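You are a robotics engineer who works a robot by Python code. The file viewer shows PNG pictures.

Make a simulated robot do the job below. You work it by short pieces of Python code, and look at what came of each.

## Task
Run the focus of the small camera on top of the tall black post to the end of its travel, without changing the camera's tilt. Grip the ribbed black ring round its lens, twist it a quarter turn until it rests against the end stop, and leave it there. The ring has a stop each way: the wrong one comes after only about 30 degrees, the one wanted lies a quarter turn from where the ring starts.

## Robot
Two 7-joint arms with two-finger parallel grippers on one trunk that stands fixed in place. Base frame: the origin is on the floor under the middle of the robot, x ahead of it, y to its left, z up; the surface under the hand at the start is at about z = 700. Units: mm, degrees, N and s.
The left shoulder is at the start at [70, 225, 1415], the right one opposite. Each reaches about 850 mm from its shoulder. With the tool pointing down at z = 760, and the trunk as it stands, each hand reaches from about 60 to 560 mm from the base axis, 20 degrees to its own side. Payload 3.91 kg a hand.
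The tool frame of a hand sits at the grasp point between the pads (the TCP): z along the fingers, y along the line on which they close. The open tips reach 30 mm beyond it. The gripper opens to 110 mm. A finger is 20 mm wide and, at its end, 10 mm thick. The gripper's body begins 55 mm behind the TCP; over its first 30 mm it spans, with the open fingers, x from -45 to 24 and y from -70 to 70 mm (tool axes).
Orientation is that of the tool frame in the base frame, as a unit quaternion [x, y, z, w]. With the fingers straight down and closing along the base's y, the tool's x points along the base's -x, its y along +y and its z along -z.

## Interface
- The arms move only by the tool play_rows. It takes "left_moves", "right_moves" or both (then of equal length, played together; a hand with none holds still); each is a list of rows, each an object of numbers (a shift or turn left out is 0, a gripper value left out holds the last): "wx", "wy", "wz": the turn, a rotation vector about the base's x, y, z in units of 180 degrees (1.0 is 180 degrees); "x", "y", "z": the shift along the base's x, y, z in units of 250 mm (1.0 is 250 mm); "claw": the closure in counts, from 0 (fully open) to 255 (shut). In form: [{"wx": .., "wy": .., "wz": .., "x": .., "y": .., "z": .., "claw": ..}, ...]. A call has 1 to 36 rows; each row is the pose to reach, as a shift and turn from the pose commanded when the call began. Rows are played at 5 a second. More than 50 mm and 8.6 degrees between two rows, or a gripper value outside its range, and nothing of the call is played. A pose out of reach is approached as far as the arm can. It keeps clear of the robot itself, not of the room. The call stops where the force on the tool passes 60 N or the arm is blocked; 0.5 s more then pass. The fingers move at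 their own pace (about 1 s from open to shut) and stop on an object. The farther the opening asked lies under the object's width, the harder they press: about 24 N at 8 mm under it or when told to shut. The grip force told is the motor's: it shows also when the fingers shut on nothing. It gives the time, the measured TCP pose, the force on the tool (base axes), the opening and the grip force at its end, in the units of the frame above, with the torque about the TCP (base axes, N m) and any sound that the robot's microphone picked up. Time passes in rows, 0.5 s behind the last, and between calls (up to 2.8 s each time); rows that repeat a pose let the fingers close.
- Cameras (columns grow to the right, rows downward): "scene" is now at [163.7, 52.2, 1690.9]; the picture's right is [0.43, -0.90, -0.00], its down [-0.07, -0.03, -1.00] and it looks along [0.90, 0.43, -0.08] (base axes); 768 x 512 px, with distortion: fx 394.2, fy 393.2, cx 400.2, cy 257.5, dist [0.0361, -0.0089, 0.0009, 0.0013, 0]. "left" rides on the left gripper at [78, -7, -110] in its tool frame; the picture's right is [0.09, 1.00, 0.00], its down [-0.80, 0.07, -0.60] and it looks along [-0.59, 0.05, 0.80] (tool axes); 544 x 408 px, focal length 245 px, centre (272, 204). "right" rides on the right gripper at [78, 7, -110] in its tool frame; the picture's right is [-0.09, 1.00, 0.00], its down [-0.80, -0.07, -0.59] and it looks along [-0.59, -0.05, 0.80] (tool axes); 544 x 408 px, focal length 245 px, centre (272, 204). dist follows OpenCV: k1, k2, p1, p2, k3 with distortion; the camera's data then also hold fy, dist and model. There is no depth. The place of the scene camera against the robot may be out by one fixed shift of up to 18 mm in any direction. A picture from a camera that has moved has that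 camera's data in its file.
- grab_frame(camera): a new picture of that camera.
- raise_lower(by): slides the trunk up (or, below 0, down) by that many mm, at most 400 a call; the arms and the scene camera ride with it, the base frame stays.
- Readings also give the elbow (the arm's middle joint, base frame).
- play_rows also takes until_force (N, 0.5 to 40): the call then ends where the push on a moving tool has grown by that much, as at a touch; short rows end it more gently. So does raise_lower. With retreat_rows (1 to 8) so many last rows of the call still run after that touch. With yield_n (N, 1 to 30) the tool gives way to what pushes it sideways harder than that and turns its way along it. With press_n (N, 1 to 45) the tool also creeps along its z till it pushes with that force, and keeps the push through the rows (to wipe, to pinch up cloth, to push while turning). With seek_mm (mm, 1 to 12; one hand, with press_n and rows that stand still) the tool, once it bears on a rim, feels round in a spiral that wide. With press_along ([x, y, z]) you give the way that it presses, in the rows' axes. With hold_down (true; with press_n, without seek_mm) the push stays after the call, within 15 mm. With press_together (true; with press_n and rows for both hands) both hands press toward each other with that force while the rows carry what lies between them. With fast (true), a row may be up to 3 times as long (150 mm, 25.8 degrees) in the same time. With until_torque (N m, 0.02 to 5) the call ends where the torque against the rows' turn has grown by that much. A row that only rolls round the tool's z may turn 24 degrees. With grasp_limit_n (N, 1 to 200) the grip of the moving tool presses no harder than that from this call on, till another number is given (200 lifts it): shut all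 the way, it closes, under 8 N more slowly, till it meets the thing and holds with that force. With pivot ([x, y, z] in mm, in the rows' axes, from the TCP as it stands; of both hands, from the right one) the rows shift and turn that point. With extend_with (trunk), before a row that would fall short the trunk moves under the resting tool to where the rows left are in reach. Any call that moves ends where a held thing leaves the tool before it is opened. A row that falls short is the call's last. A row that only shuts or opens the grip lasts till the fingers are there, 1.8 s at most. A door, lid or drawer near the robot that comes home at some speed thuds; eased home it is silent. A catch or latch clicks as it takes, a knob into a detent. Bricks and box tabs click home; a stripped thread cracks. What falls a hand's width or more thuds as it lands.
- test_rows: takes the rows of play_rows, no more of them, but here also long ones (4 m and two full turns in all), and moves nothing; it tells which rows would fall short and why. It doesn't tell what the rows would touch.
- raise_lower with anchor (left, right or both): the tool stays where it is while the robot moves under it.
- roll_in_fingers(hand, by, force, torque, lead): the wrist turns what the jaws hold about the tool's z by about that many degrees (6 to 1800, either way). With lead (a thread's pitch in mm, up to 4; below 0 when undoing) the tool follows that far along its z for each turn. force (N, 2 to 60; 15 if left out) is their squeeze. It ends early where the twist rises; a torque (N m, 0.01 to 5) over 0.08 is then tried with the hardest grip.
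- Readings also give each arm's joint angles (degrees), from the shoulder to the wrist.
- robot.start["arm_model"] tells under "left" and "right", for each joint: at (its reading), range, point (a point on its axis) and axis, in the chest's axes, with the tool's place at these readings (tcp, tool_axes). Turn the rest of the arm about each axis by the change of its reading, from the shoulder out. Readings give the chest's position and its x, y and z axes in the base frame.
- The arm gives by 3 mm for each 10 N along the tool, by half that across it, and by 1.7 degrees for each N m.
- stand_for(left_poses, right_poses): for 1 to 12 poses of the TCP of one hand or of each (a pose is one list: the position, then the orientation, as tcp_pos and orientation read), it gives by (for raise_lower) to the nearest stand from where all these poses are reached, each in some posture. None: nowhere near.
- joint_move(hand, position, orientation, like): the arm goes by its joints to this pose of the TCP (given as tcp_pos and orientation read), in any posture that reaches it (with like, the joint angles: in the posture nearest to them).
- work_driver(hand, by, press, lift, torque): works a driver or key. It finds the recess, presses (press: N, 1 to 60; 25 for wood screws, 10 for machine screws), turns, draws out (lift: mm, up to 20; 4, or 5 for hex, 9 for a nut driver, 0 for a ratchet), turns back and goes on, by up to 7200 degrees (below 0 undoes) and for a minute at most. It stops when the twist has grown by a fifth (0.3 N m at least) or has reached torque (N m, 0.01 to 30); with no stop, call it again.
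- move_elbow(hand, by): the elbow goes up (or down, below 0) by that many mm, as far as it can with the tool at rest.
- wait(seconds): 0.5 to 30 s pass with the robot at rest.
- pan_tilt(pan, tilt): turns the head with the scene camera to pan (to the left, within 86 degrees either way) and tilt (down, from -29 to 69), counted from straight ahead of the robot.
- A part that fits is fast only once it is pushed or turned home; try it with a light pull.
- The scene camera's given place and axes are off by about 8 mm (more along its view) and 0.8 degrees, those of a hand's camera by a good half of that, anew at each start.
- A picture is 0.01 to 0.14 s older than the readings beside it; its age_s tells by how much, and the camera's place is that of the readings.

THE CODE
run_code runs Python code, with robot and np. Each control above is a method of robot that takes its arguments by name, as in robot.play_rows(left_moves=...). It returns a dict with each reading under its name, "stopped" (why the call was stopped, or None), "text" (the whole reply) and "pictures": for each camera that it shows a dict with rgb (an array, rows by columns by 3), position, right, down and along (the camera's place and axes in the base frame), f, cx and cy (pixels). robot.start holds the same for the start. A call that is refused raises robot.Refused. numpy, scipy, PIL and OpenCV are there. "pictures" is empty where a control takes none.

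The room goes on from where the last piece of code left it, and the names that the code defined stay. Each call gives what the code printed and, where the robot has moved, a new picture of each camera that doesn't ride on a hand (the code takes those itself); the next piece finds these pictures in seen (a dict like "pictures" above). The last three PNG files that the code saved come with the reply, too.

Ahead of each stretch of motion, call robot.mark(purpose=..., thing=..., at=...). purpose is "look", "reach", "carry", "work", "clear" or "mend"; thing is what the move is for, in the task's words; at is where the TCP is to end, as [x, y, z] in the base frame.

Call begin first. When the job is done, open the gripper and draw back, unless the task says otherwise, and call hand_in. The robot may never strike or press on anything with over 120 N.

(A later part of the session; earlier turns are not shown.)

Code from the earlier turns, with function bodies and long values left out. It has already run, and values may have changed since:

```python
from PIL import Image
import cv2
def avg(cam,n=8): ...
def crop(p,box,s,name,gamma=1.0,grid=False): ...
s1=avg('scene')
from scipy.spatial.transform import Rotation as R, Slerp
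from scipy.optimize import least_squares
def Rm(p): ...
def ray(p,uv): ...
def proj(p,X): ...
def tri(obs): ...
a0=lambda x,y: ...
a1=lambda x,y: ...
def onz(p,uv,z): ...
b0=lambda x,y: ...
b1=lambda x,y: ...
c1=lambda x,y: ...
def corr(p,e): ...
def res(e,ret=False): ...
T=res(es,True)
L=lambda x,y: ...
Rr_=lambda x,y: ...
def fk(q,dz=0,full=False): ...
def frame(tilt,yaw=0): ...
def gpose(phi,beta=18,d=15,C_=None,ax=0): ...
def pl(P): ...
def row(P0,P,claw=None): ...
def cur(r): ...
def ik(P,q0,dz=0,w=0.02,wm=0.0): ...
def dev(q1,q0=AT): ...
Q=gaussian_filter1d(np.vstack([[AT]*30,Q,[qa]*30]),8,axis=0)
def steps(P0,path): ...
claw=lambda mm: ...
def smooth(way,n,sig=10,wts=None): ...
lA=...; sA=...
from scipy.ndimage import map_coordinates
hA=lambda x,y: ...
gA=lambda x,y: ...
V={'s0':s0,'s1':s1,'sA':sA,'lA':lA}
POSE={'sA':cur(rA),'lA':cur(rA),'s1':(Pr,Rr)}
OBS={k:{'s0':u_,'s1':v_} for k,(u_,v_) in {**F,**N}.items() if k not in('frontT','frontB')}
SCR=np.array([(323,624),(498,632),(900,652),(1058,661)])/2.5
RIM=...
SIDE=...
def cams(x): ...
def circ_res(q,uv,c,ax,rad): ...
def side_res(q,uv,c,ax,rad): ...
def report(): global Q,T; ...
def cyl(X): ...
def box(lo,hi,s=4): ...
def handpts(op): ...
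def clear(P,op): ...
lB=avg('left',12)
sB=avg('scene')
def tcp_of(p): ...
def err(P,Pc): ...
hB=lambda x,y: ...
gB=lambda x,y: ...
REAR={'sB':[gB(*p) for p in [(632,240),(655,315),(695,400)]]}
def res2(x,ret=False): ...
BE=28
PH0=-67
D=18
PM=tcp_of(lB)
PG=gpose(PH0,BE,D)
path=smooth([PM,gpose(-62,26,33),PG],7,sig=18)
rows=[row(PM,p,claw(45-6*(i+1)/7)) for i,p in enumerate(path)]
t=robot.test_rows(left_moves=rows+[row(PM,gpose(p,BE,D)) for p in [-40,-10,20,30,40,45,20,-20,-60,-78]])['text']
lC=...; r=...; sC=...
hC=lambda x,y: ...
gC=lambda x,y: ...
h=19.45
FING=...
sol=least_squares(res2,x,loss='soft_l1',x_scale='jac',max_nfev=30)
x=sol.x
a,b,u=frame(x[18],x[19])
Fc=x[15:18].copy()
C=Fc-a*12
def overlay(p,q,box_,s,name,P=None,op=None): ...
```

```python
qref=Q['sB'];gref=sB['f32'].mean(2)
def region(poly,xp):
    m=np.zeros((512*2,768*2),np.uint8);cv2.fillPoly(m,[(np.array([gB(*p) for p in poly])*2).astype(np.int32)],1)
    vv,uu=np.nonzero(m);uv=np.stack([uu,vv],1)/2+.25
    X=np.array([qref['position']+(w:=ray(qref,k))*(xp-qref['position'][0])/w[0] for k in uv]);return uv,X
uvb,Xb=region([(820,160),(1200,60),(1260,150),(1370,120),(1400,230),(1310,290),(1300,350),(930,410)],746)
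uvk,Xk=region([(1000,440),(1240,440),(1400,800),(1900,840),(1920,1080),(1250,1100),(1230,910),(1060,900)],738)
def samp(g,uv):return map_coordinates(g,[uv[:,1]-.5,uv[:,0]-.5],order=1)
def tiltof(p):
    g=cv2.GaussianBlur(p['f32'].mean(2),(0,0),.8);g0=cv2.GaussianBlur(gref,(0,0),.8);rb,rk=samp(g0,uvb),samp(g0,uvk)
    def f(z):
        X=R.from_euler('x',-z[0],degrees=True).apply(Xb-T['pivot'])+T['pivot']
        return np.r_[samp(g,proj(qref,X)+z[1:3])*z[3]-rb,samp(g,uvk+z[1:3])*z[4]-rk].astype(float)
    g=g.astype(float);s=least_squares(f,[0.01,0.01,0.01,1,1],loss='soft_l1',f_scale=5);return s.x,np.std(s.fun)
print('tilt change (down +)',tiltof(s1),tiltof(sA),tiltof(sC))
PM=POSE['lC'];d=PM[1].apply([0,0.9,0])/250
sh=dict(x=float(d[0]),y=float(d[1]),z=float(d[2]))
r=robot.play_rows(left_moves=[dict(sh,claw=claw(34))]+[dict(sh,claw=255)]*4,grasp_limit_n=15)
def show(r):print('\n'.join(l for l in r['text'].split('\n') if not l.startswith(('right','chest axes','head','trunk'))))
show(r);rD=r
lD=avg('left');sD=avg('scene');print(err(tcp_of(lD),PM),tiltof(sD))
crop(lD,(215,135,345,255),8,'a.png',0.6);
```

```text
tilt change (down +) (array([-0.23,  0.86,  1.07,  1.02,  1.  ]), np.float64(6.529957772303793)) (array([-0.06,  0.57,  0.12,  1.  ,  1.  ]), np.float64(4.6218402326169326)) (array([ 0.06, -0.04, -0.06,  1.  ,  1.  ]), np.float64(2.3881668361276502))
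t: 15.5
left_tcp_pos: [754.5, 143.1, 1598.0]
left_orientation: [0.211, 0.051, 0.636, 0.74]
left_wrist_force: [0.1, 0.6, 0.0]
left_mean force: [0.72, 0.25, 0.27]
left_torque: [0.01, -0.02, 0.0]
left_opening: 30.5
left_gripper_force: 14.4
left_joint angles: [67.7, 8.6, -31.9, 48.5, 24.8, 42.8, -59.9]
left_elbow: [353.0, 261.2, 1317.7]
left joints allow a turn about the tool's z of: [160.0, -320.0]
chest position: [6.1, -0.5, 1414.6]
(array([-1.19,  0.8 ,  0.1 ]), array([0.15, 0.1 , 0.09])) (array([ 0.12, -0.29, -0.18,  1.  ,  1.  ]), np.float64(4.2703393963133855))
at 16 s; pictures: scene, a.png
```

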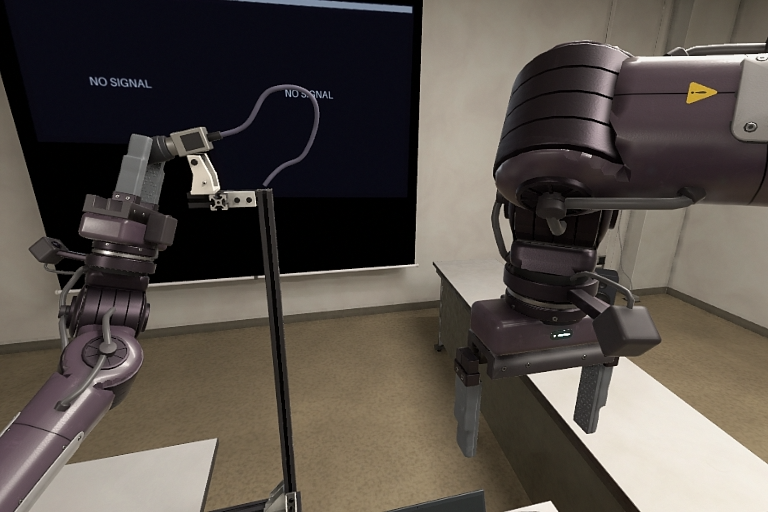

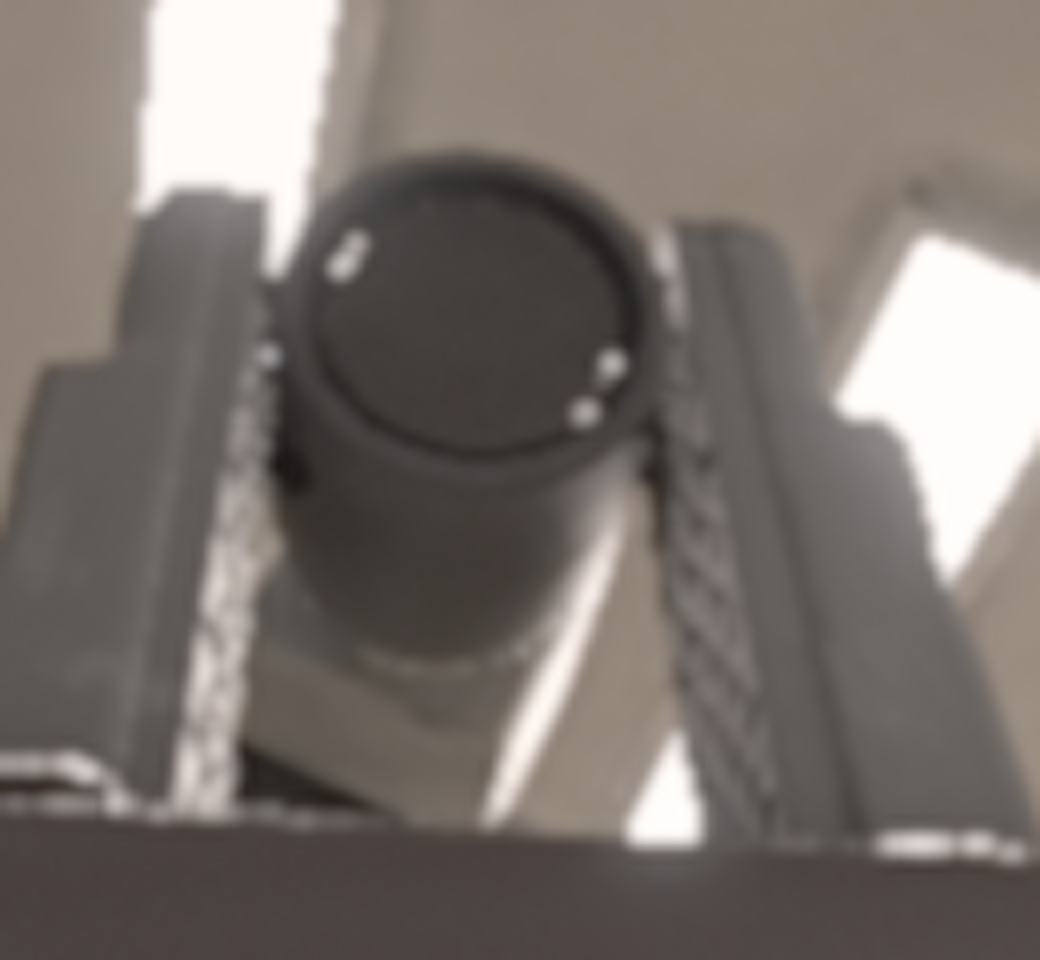

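```python
CT=np.array([-0.2,0,17.2]);G0=tcp_of(lD)
def phi_of(P):
    y=P[1].apply([0,1,0]);return np.degrees(np.arctan2(y@u,y@b))-90
def twist(angles,P,**kw):
    rows=[dict(wx=float(a[0]*t/180),wy=float(a[1]*t/180),wz=float(a[2]*t/180)) for t in angles]
    return robot.play_rows(left_moves=rows,pivot=[float(v) for v in P[1].apply(CT)],**kw)
LOG=[]
def status(r):
    global lN,sN,PN
    show(r);lN=avg('left');sN=avg('scene');PN=tcp_of(lN);LOG.append((r,lN,sN,PN))
    Fo=np.array(r.get('left_mean force',r['left_wrist_force']));To=np.array(r['left_torque'])-np.cross(PN[1].apply(CT),Fo)
    print('phi',phi_of(PN),phi_of(cur(r)),'C err',PN[0]+PN[1].apply(CT)-C,cur(r)[0]+cur(r)[1].apply(CT)-C,'axis in tool',np.degrees(np.arcsin(PN[1].inv().apply(a)))[1:])
    print('F(a,b,u)',Fo@np.array([a,b,u]).T,'T(a,b,u)',To@np.array([a,b,u]).T,'tilt',tiltof(sN))
    crop(lN,(215,135,345,255),8,'a.png',0.6)
print(phi_of(G0),G0[0]+G0[1].apply(CT)-C,np.degrees(np.arcsin(G0[1].inv().apply(a))))
robot.mark(purpose='work',thing='ribbed black focus ring round the lens',at=[float(v) for v in gpose(23,BE,17.2)[0]])
r=twist(np.arange(1,9)*2.5,G0,yield_n=3,until_torque=0.25);status(r)
```

```text
-66.99151957971063 [-0.3   0.65 -0.19] [ 61.74   0.37 -28.25]
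t: 17.5
left_tcp_pos: [749.1, 144.5, 1602.3]
left_orientation: [0.316, 0.163, 0.561, 0.747]
left_wrist_force: [0.3, 0.3, -1.2]
left_torque: [0.07, -0.05, 0.01]
left_opening: 30.5
left_gripper_force: 14.2
left_joint angles: [62.2, 18.7, -33.1, 70.3, 14.3, 14.8, -53.9]
left_elbow: [330.1, 311.6, 1294.0]
left joints allow a turn about the tool's z of: [190.0, -220.0]
chest position: [5.6, -0.4, 1414.6]
phi -47.32171760662649 -47.30868956627038 C err [-0.27  1.13 -0.63] [-0.45  2.4   0.78] axis in tool [  0.13 -28.15]
F(a,b,u) [ 0.59 -0.3  -1.08] T(a,b,u) [-14.45   2.32  -8.57] tilt (array([-0.13,  0.02, -0.04,  1.  ,  1.  ]), np.float64(1.8906335049437955))
at 17 s; pictures: scene, a.png
```

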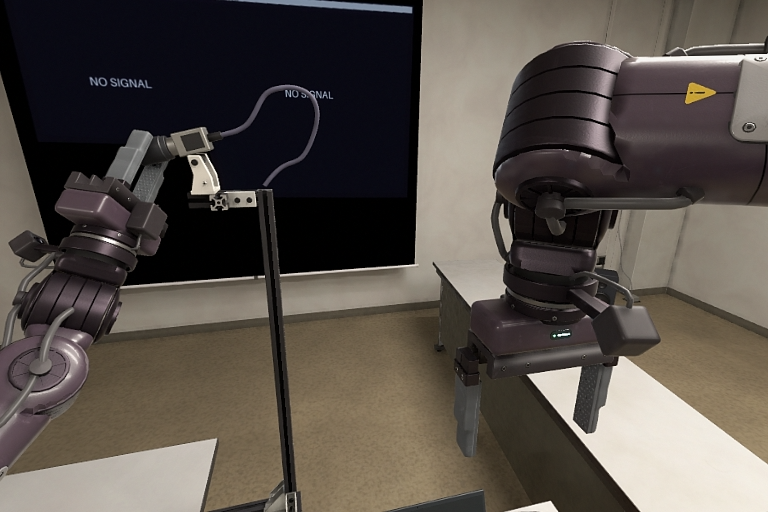

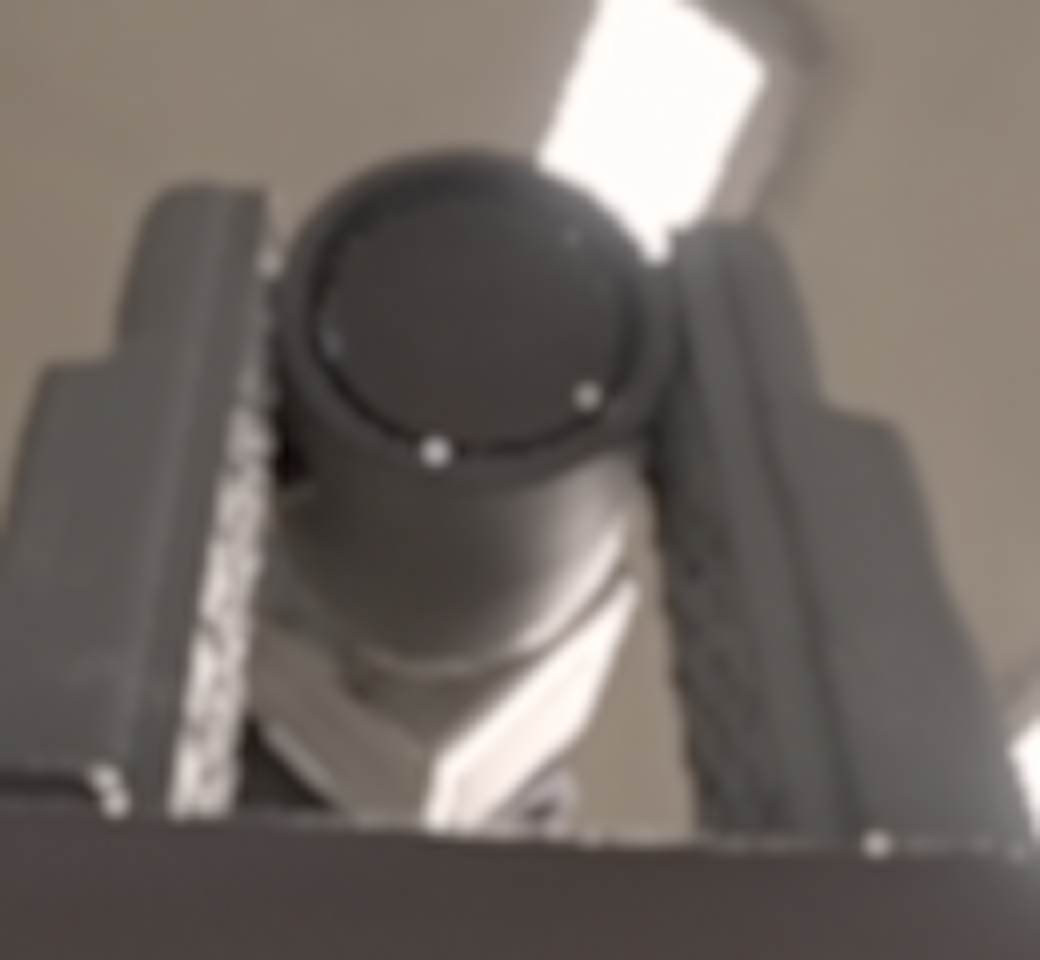

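```python
def status(r):
    global lN,sN,PN
    show(r);lN=avg('left');sN=avg('scene');PN=tcp_of(lN);LOG.append((r,lN,sN,PN))
    Fo=np.array(r.get('left_mean force',r['left_wrist_force']));To=np.array(r['left_torque'])-np.cross(PN[1].apply(CT)/1000,Fo)
    print('stopped',r['stopped'],'phi',phi_of(PN),phi_of(cur(r)),'C err',PN[0]+PN[1].apply(CT)-C,cur(r)[0]+cur(r)[1].apply(CT)-C,'axis in tool',np.degrees(np.arcsin(PN[1].inv().apply(a)))[1:])
    print('F(a,b,u)',Fo@np.array([a,b,u]).T,'T(a,b,u)',To@np.array([a,b,u]).T,'tilt',tiltof(sN))
    crop(lN,(215,135,345,255),8,'a.png',0.6)
r=twist(np.arange(1,11)*2.2,PN,yield_n=3,until_torque=0.18);status(r)
```

```text
t: 20.0
left_tcp_pos: [745.7, 146.8, 1606.2]
left_orientation: [0.422, 0.284, 0.455, 0.731]
left_wrist_force: [1.4, -0.7, -1.5]
left_torque: [0.06, -0.03, -0.08]
left_opening: 30.5
left_gripper_force: 14.2
left_joint angles: [63.6, 25.2, -29.3, 81.5, -4.7, -8.8, -39.7]
left_elbow: [325.7, 343.7, 1307.7]
left joints allow a turn about the tool's z of: [200.0, -170.0]
chest position: [5.7, -0.4, 1414.6]
stopped None phi -25.128076890560052 -25.118365264882257 C err [-0.11  1.33 -1.16] [-0.42  3.52  0.16] axis in tool [  0.13 -28.16]
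F(a,b,u) [-0.3  -1.4  -1.63] T(a,b,u) [-0.04 -0.04 -0.09] tilt (array([ 0.09, -0.03, -0.11,  1.02,  1.02]), np.float64(4.117761244966781))
at 20 s; pictures: scene, a.png
```

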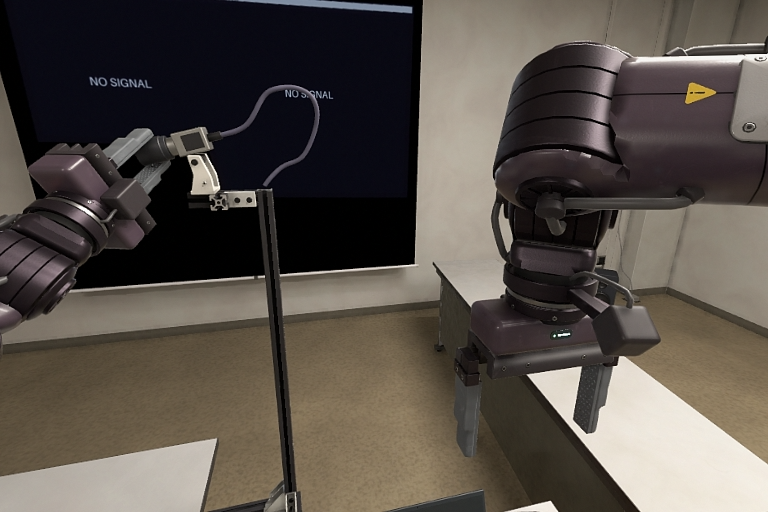

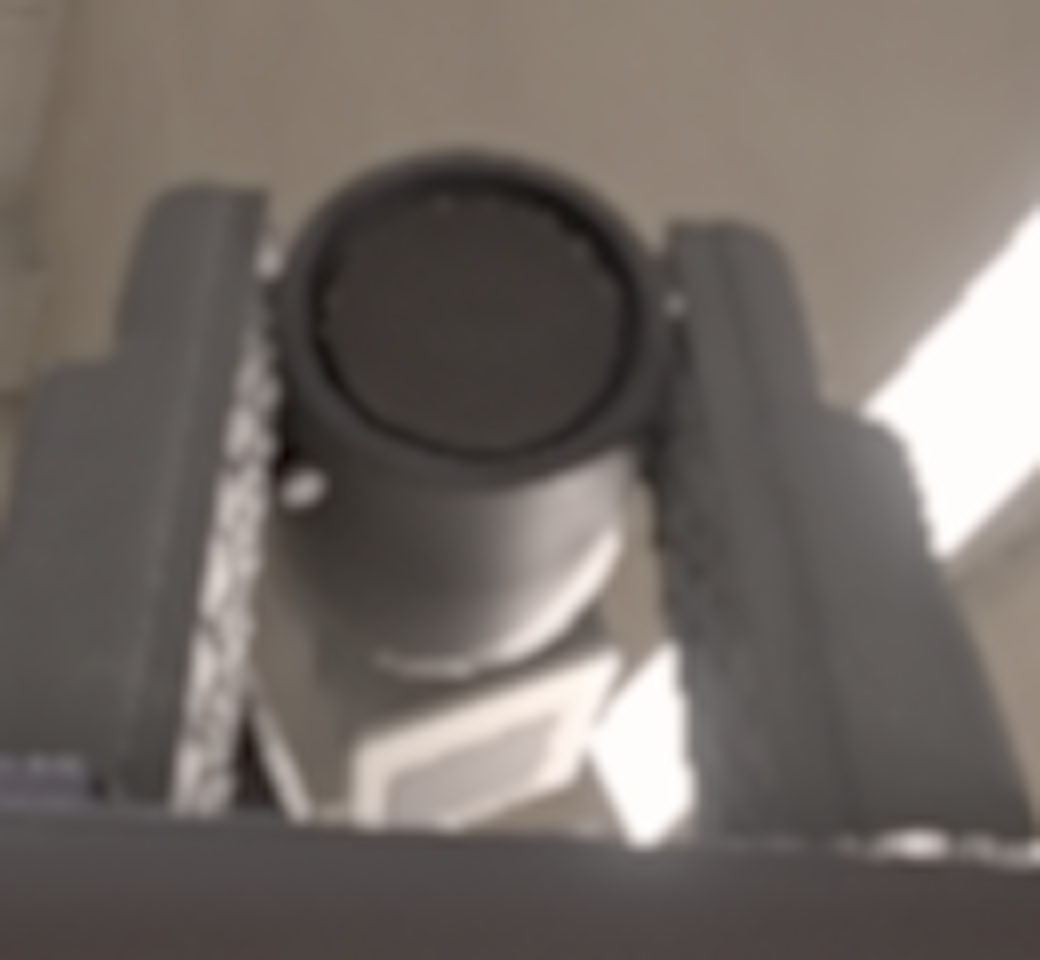

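```python
r=twist(np.arange(1,14)*2.9,PN,yield_n=2.5,until_torque=0.18);status(r)
```

```text
t: 22.9
left_tcp_pos: [745.4, 147.8, 1616.5]
left_orientation: [0.565, 0.463, 0.239, 0.64]
left_wrist_force: [0.2, 0.2, -2.3]
left_torque: [0.1, 0.02, 0.03]
left_opening: 30.5
left_gripper_force: 14.2
left_joint angles: [83.6, 23.8, -22.1, 67.7, -54.0, -24.7, -8.3]
left_elbow: [347.9, 336.9, 1401.4]
left joints allow a turn about the tool's z of: [240.0, -210.0]
chest position: [5.7, -0.1, 1414.6]
stopped None phi 12.472364221531606 12.605778127187335 C err [-1.71  2.47 -0.82] [0.36 2.07 1.07] axis in tool [ -0.05 -28.09]
F(a,b,u) [ 0.78 -0.2  -2.17] T(a,b,u) [-0.02 -0.08  0.02] tilt (array([ 0.09,  0.36, -0.11,  1.07,  1.06]), np.float64(6.3599963235293595))
at 23 s; pictures: scene, a.png
```

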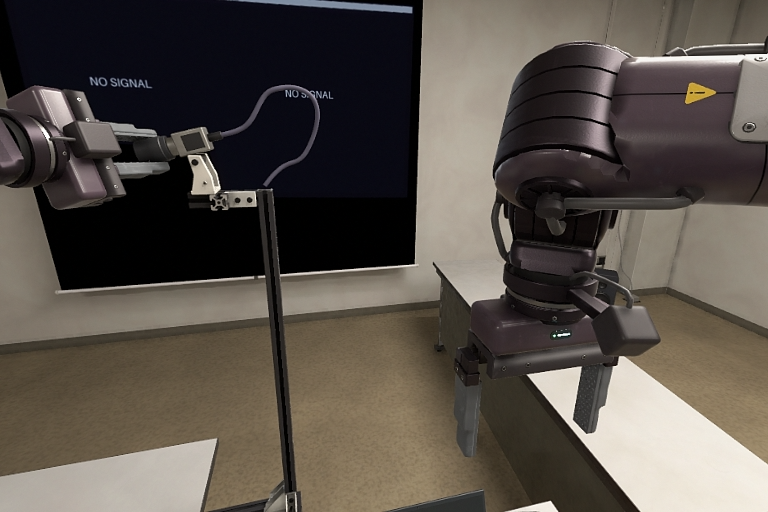

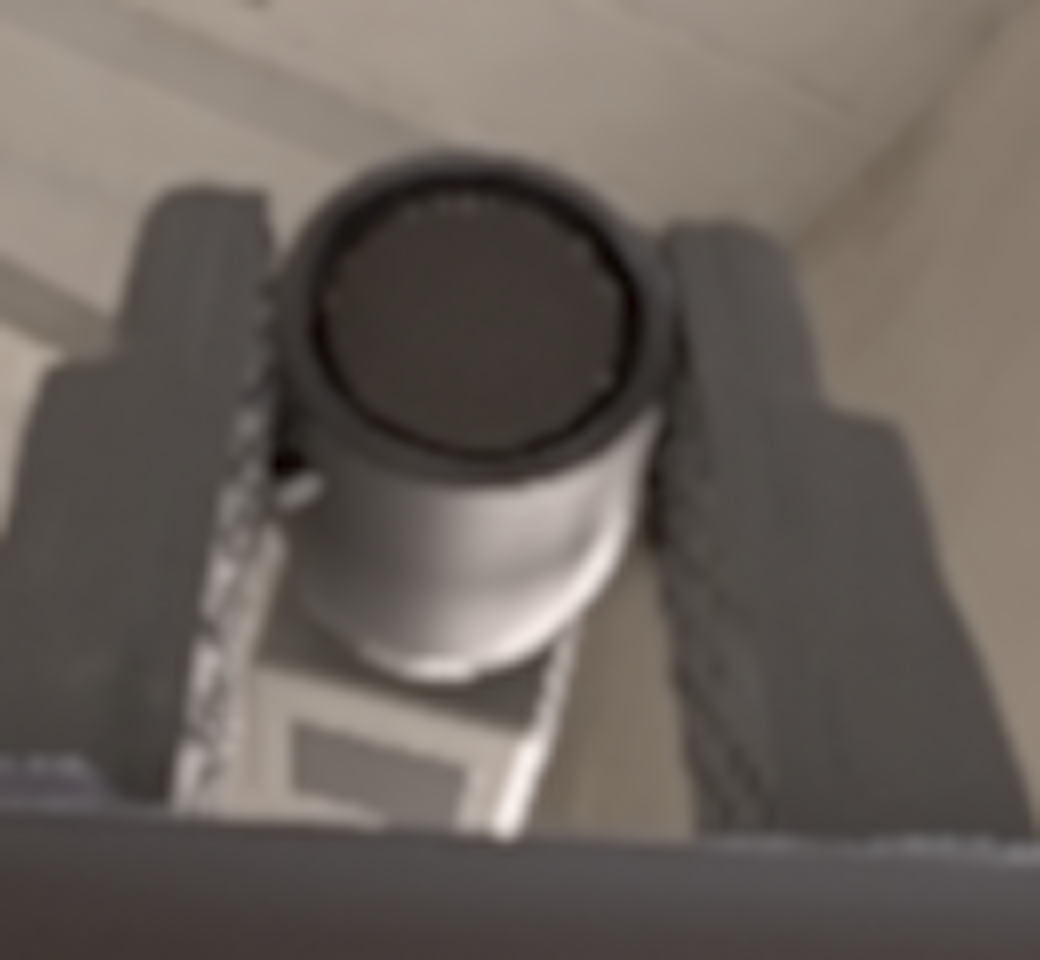

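```python
r=twist(np.arange(1,18)*1.2,PN,yield_n=2.5,until_torque=0.15);status(r)
```

```text
t: 25.4
left_tcp_pos: [745.6, 148.2, 1618.4]
left_orientation: [0.592, 0.509, 0.172, 0.601]
left_wrist_force: [0.0, -0.1, -0.6]
left_torque: [0.1, 0.02, 0.05]
left_opening: 30.5
left_gripper_force: 13.9
left_joint angles: [93.2, 20.8, -22.3, 54.1, -65.6, -24.8, -3.3]
left_elbow: [349.3, 324.5, 1448.9]
left joints allow a turn about the tool's z of: [240.0, -260.0]
chest position: [6.0, -0.1, 1415.0]
stopped in row 11 (left hand): the torque grew by the amount asked; the commanded pose is now the measured one
stopped stopped in row 11 (left hand): the torque grew by the amount asked; the commanded pose is now the measured one phi 23.261137545913456 23.377804210862536 C err [-1.1  1.6  0. ] [-0.25  1.88  0.38] axis in tool [  0.35 -27.75]
F(a,b,u) [ 0.06  0.   -0.61] T(a,b,u) [-0.   -0.09  0.05] tilt (array([ 0.24,  0.68, -0.06,  1.07,  1.06]), np.float64(6.647600441002541))
at 25 s; pictures: scene, a.png
```

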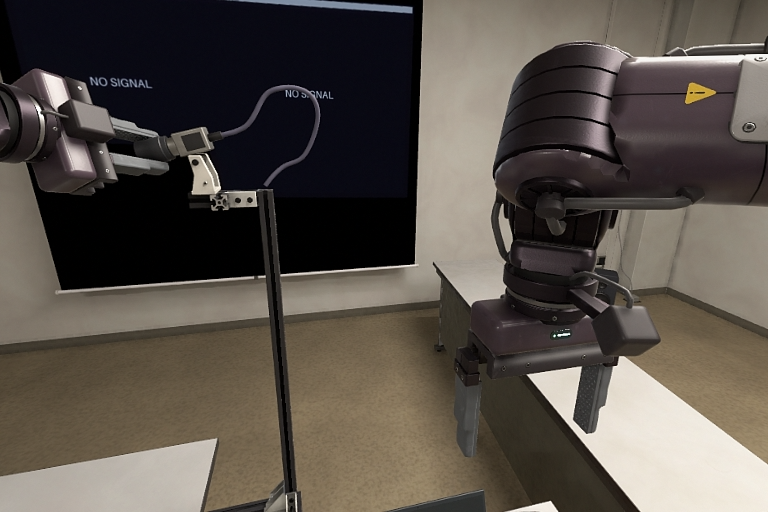

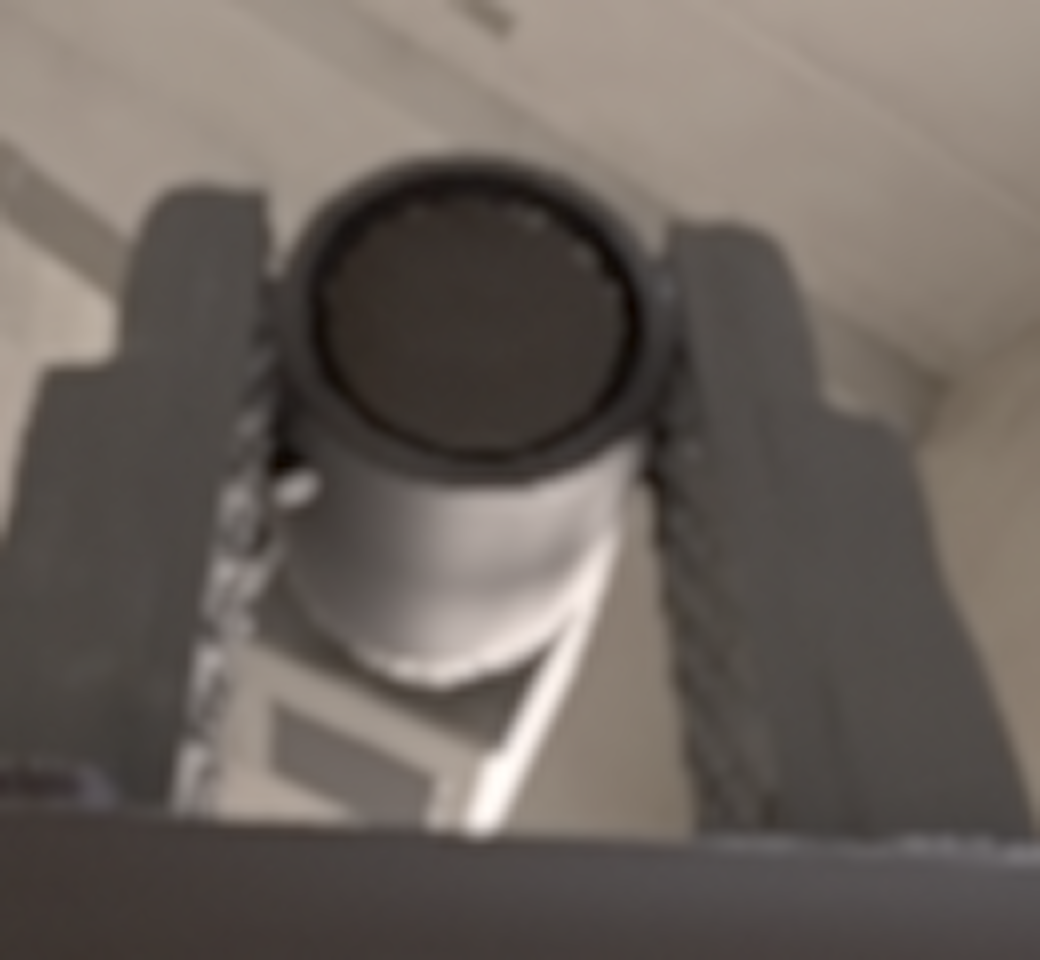

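```python
r=twist([0.4,0.8],PN,yield_n=2.5);status(r)
```

```text
t: 26.0
left_tcp_pos: [745.7, 148.2, 1618.6]
left_orientation: [0.594, 0.511, 0.17, 0.598]
left_wrist_force: [-0.6, 0.4, -1.4]
left_torque: [0.01, -0.02, -0.01]
left_opening: 30.5
left_gripper_force: 13.8
left_joint angles: [93.8, 20.6, -22.4, 53.3, -66.2, -24.9, -3.2]
left_elbow: [352.4, 323.7, 1449.6]
left joints allow a turn about the tool's z of: [240.0, -260.0]
chest position: [6.2, -0.1, 1414.9]
stopped None phi 23.795145162372066 23.86329207906958 C err [-0.47  1.94  0.9 ] [-0.19  1.88  0.43] axis in tool [  0.25 -27.69]
F(a,b,u) [ 0.75  0.6  -1.25] T(a,b,u) [-0.04  0.   -0.02] tilt (array([ 0.08,  0.56, -0.1 ,  1.07,  1.06]), np.float64(6.6712047705177))
at 26 s; pictures: scene, a.png
```

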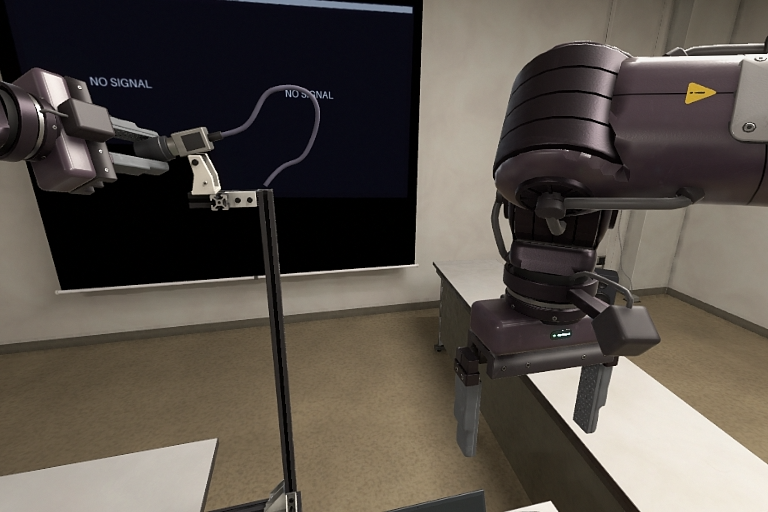

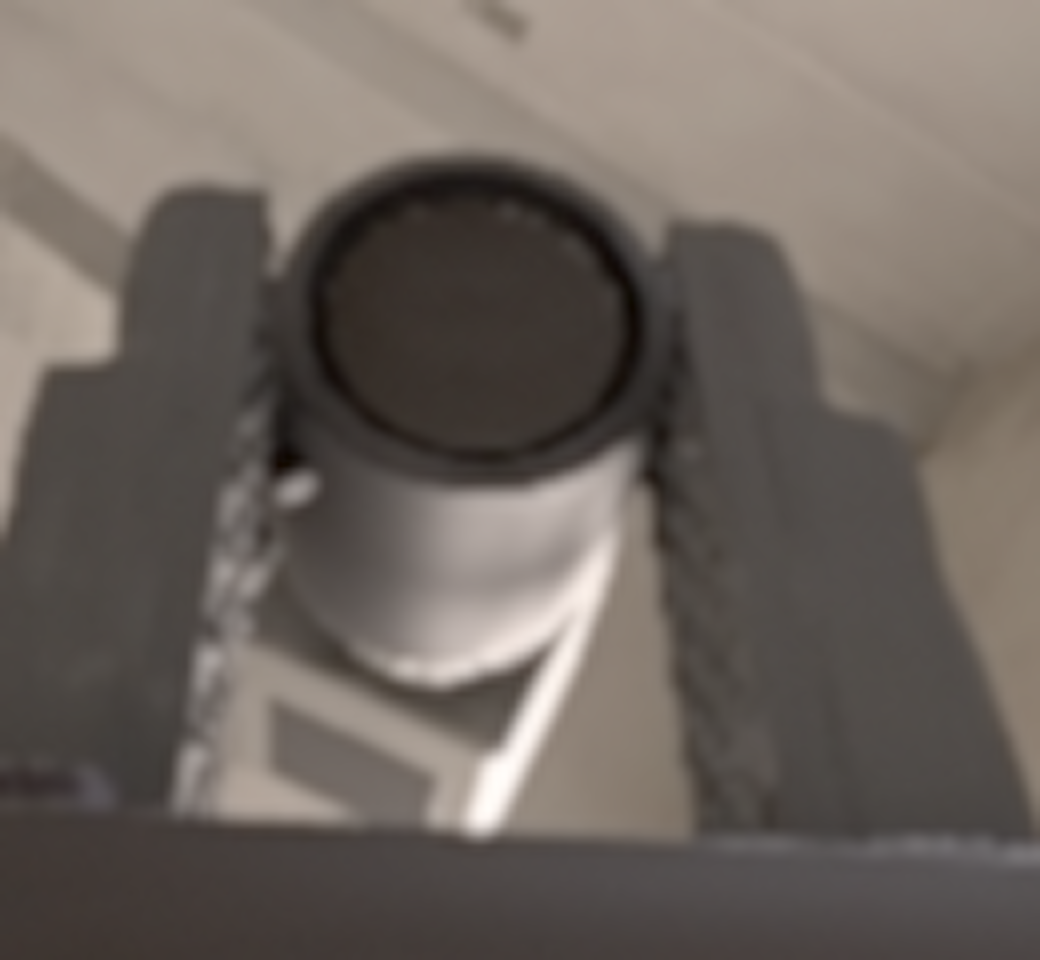

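```python
r=twist([0.8,1.7,2.5],PN,yield_n=2.5);status(r)
Image.fromarray(np.hstack([crop(l[1],(240,180,268,208),12,None,0.6) for l in LOG[-4:]])).save('b.png')
Image.fromarray(np.hstack([crop(l[2],(128,135,165,172),10,None,0.5) for l in LOG[-4:]])).save('c.png')
for l in LOG[1:]:
    g=l[1]['f32'].mean(2)[192:200,249:257];w=np.clip(g-(g.max()+np.median(g))/2,0,None);yy,xx=np.mgrid[192:200,249:257]
    print(round(phi_of(l[3]),2),(w*xx).sum()/w.sum(),(w*yy).sum()/w.sum())
```

```text
t: 26.9
left_tcp_pos: [746.6, 149.2, 1617.8]
left_orientation: [0.599, 0.517, 0.155, 0.591]
left_wrist_force: [0.7, 0.8, 0.4]
left_torque: [0.05, -0.25, 0.11]
left_opening: 30.6
left_gripper_force: 14.1
left_joint angles: [96.0, 19.9, -22.5, 49.4, -67.9, -24.3, -3.2]
left_elbow: [350.0, 319.9, 1462.6]
left joints allow a turn about the tool's z of: [250.0, -270.0]
chest position: [5.8, -0.3, 1414.9]
stopped None phi 25.773642288063172 25.93819812006842 C err [-1.91  2.57  1.23] [ 0.45  2.68 -0.81] axis in tool [  0.25 -27.92]
F(a,b,u) [ 0.67 -0.7   0.59] T(a,b,u) [-0.26 -0.05  0.03] tilt (array([0.2 , 0.47, 0.02, 1.08, 1.06]), np.float64(6.535339456032482))
-25.13 252.49331715212435 195.72130047511786
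12.47 251.9031569308254 196.0110768186076
23.26 251.5323434284034 195.83926293794565
23.8 251.52071450101053 195.84466730964613
25.77 251.0613914241031 195.8653555189225
at 27 s; pictures: scene, a.png, b.png, c.png
```

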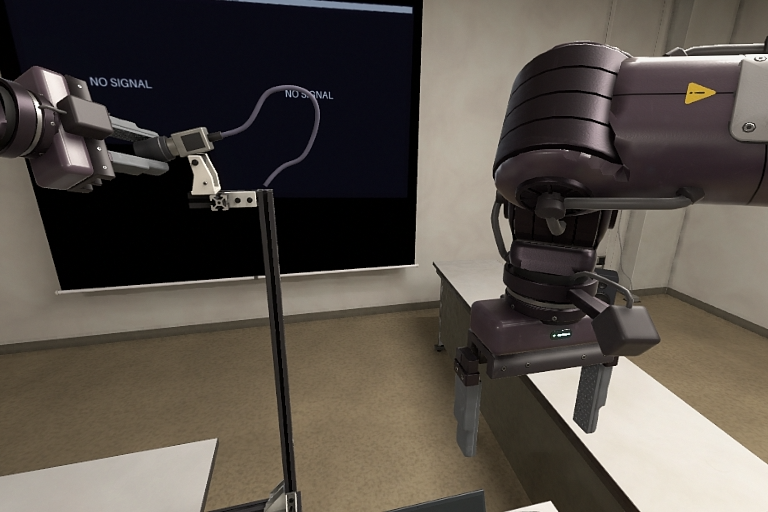

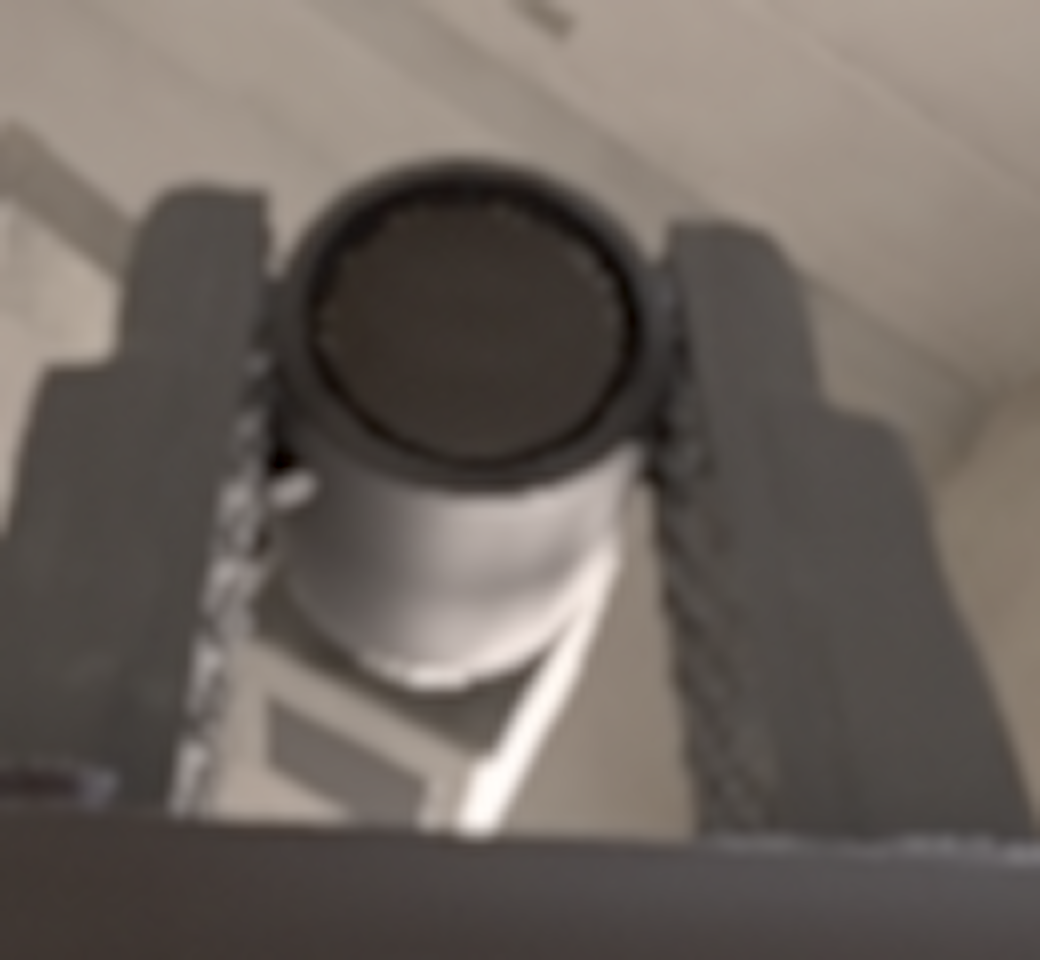

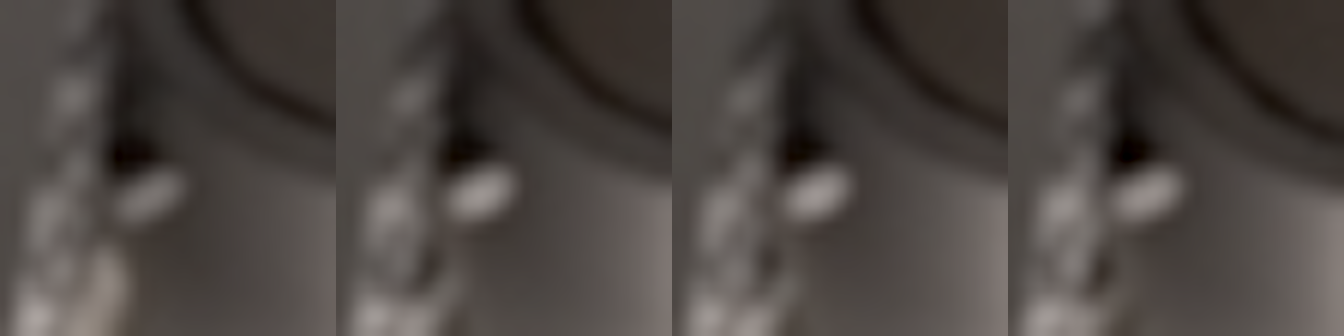

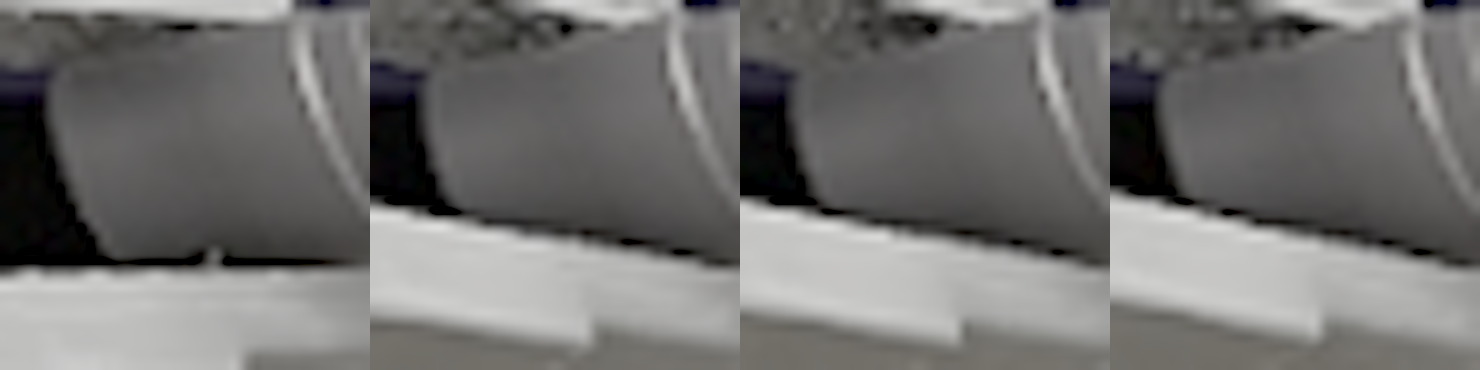

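```python
back=-PN[1].apply([0,0,1])
rows=[dict(claw=claw(52))]
for i,s in enumerate([4,14,32,56,82,106,122,130]):
    d=back*s/250;rows.append(dict(x=float(d[0]),y=float(d[1]),z=float(d[2]),claw=claw(52+58*min(1,(i+1)/7))))
t=robot.test_rows(left_moves=rows)['text'];print(t)
if t.startswith('every row'):
    robot.mark(purpose='clear',thing='ribbed black focus ring round the lens',at=[float(v) for v in PN[0]+back*130])
    r=robot.play_rows(left_moves=rows);status(r)
    crop(lN,(205,80,345,215),8,'a.png',0.6)
    Image.fromarray(np.vstack([crop(p,(125,120,275,215),7,None,0.6) for p in (sA,sN)])).save('b.png')
    ql=corr(lN,x[9:15])
    for az in(-114,-34,-24,-14):
        X=Fc-a*5.8+16.75*(b*np.cos(np.radians(az))+u*np.sin(np.radians(az)));print(az,(proj(ql,X)-[205,80])*8,(proj(qref,X)-[125,120])*7+[0,665])
```

```text
every row is in reach
t: 30.1
left_tcp_pos: [642.9, 218.0, 1650.7]
left_orientation: [0.601, 0.518, 0.154, 0.589]
left_wrist_force: [-1.0, 0.0, -0.3]
left_torque: [0.02, 0.01, 0.0]
left_opening: 110.0
left_gripper_force: 0.1
left_joint angles: [98.2, 38.6, -28.2, 71.6, -79.8, -11.7, 18.1]
left_elbow: [304.0, 403.2, 1466.5]
left joints allow a turn about the tool's z of: [210.0, -150.0]
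chest position: [5.0, 0.8, 1414.2]
stopped None phi 26.282606847477126 26.23906270790914 C err [-105.52   71.52   33.06] [-103.29   71.47   31.99] axis in tool [  0.23 -27.9 ]
F(a,b,u) [ 0.08  1.   -0.29] T(a,b,u) [-0.   -0.02  0.01] tilt (array([0.1 , 1.17, 0.08, 1.09, 1.07]), np.float64(6.889679269538698))
-114 [[476.36 193.58]] [[192.76 976.39]]
-34 [[438.23 311.36]] [[140.03 953.53]]
-24 [[450.31 326.55]] [[130.38 939.77]]
-14 [[465.72 340.16]] [[120.97 924.5 ]]
at 30 s; pictures: scene, a.png, b.png
```

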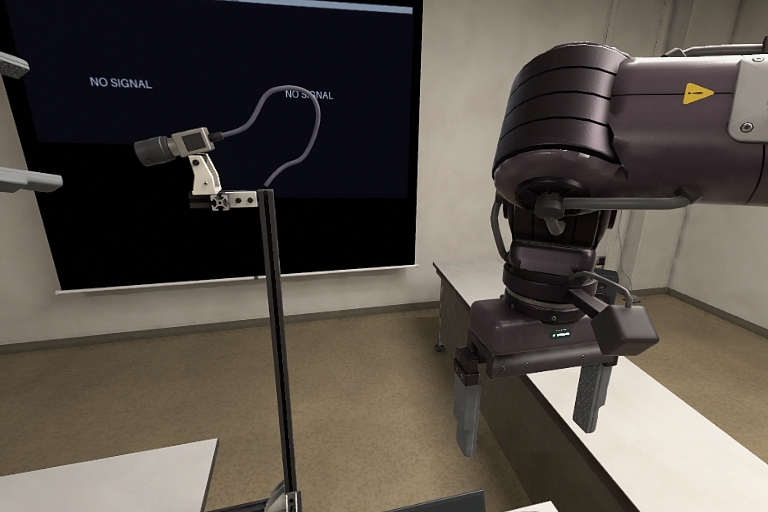

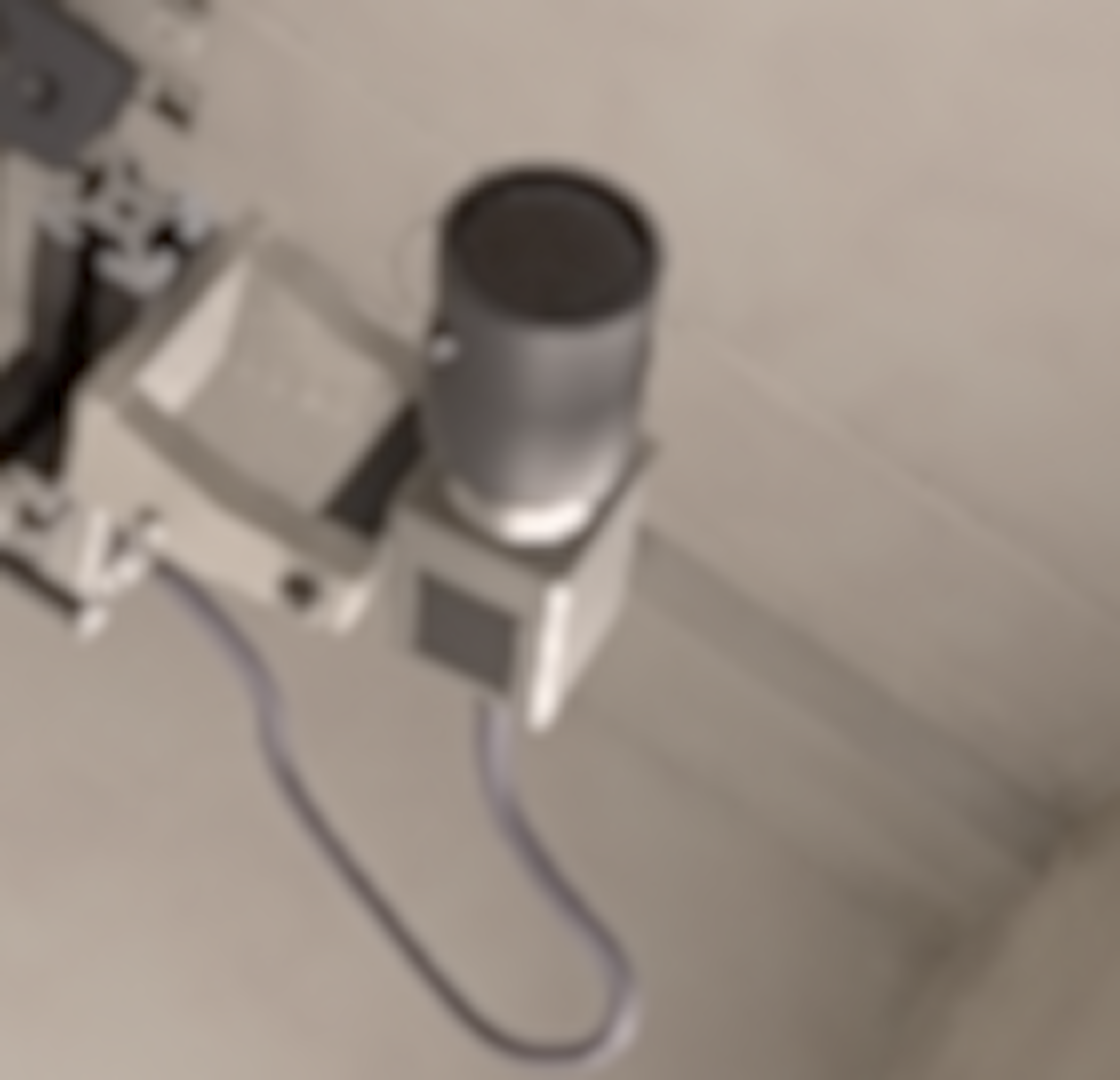

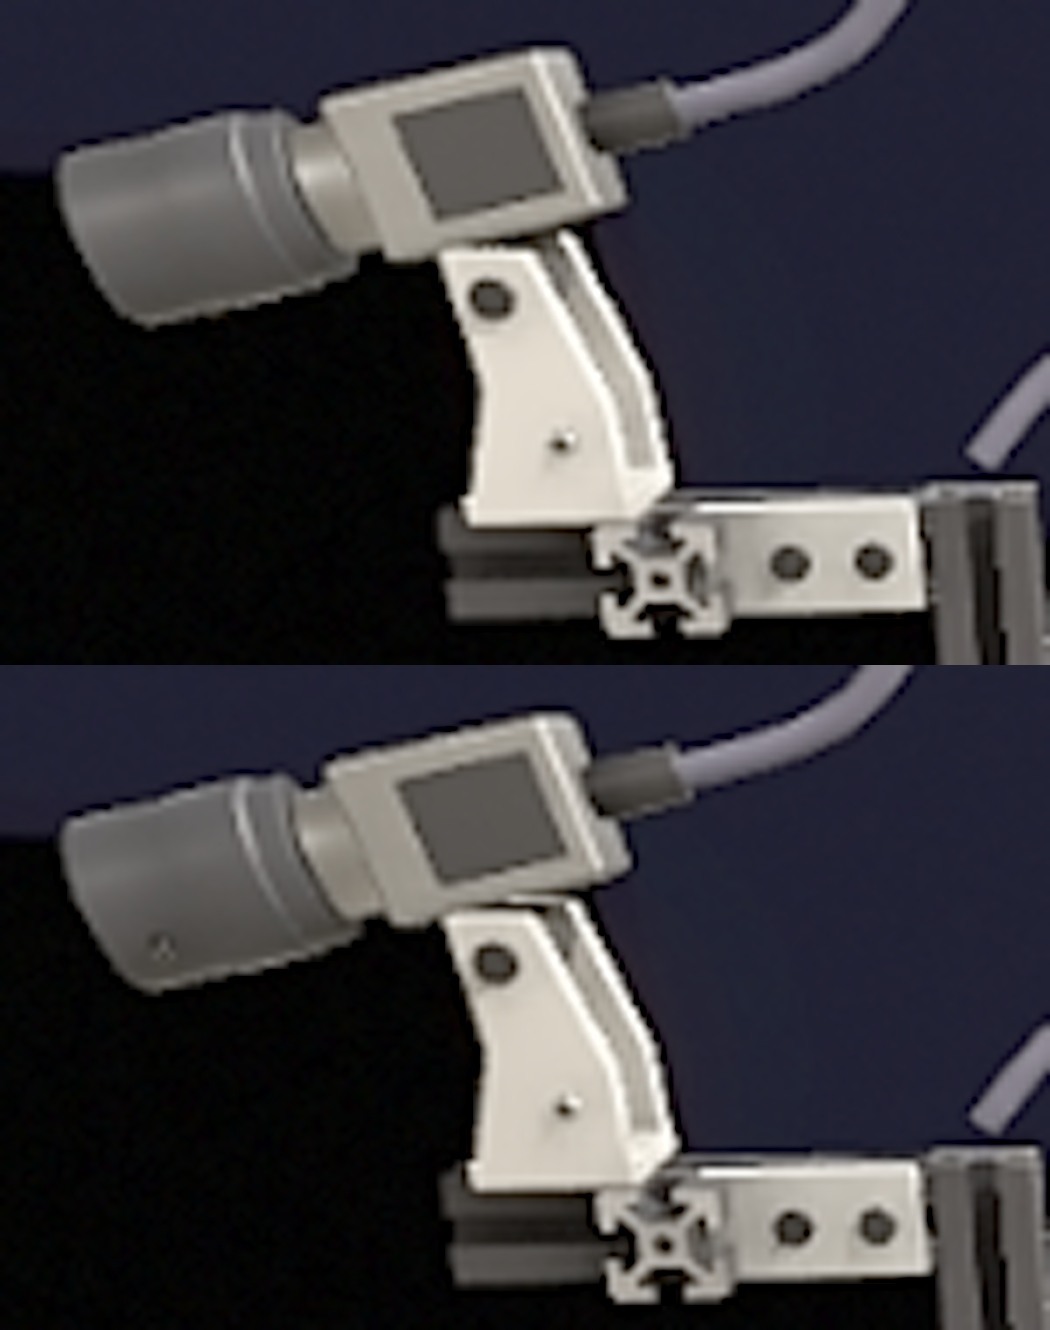

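```python
uvS=np.array([125+160/7-1.17,120+(945-665)/7-.08]);uvL=np.array([205+444/8,80+338/8])
def pip(ax,rad,az):return Fc-a*ax+rad*(b*np.cos(np.radians(az))+u*np.sin(np.radians(az)))
def f(z):
    o=[proj(Q[v],pip(z[0],z[1],z[2]))[0]-w for v,w in OBS['stud'].items()]
    o+=[(proj(qref,pip(z[0],z[1],z[3]))[0]-uvS)*2,(proj(ql,pip(z[0],z[1],z[3]))[0]-uvL)*.5]
    return np.concatenate(o)
s=least_squares(f,[8,16.5,-118,-28]);print(s.x,'turn',s.x[3]-s.x[2],s.fun)
```

```text
[   8.07   16.02 -118.99  -31.34] turn 87.64500254617364 [ 0.59  0.27  0.44  0.53 -0.88 -0.19 -0.17 -0.04  0.1  -0.7 ]
at 30 s; pictures: none, as the robot has not moved
```

Request:
hand_in()

```text
Handed in.
```

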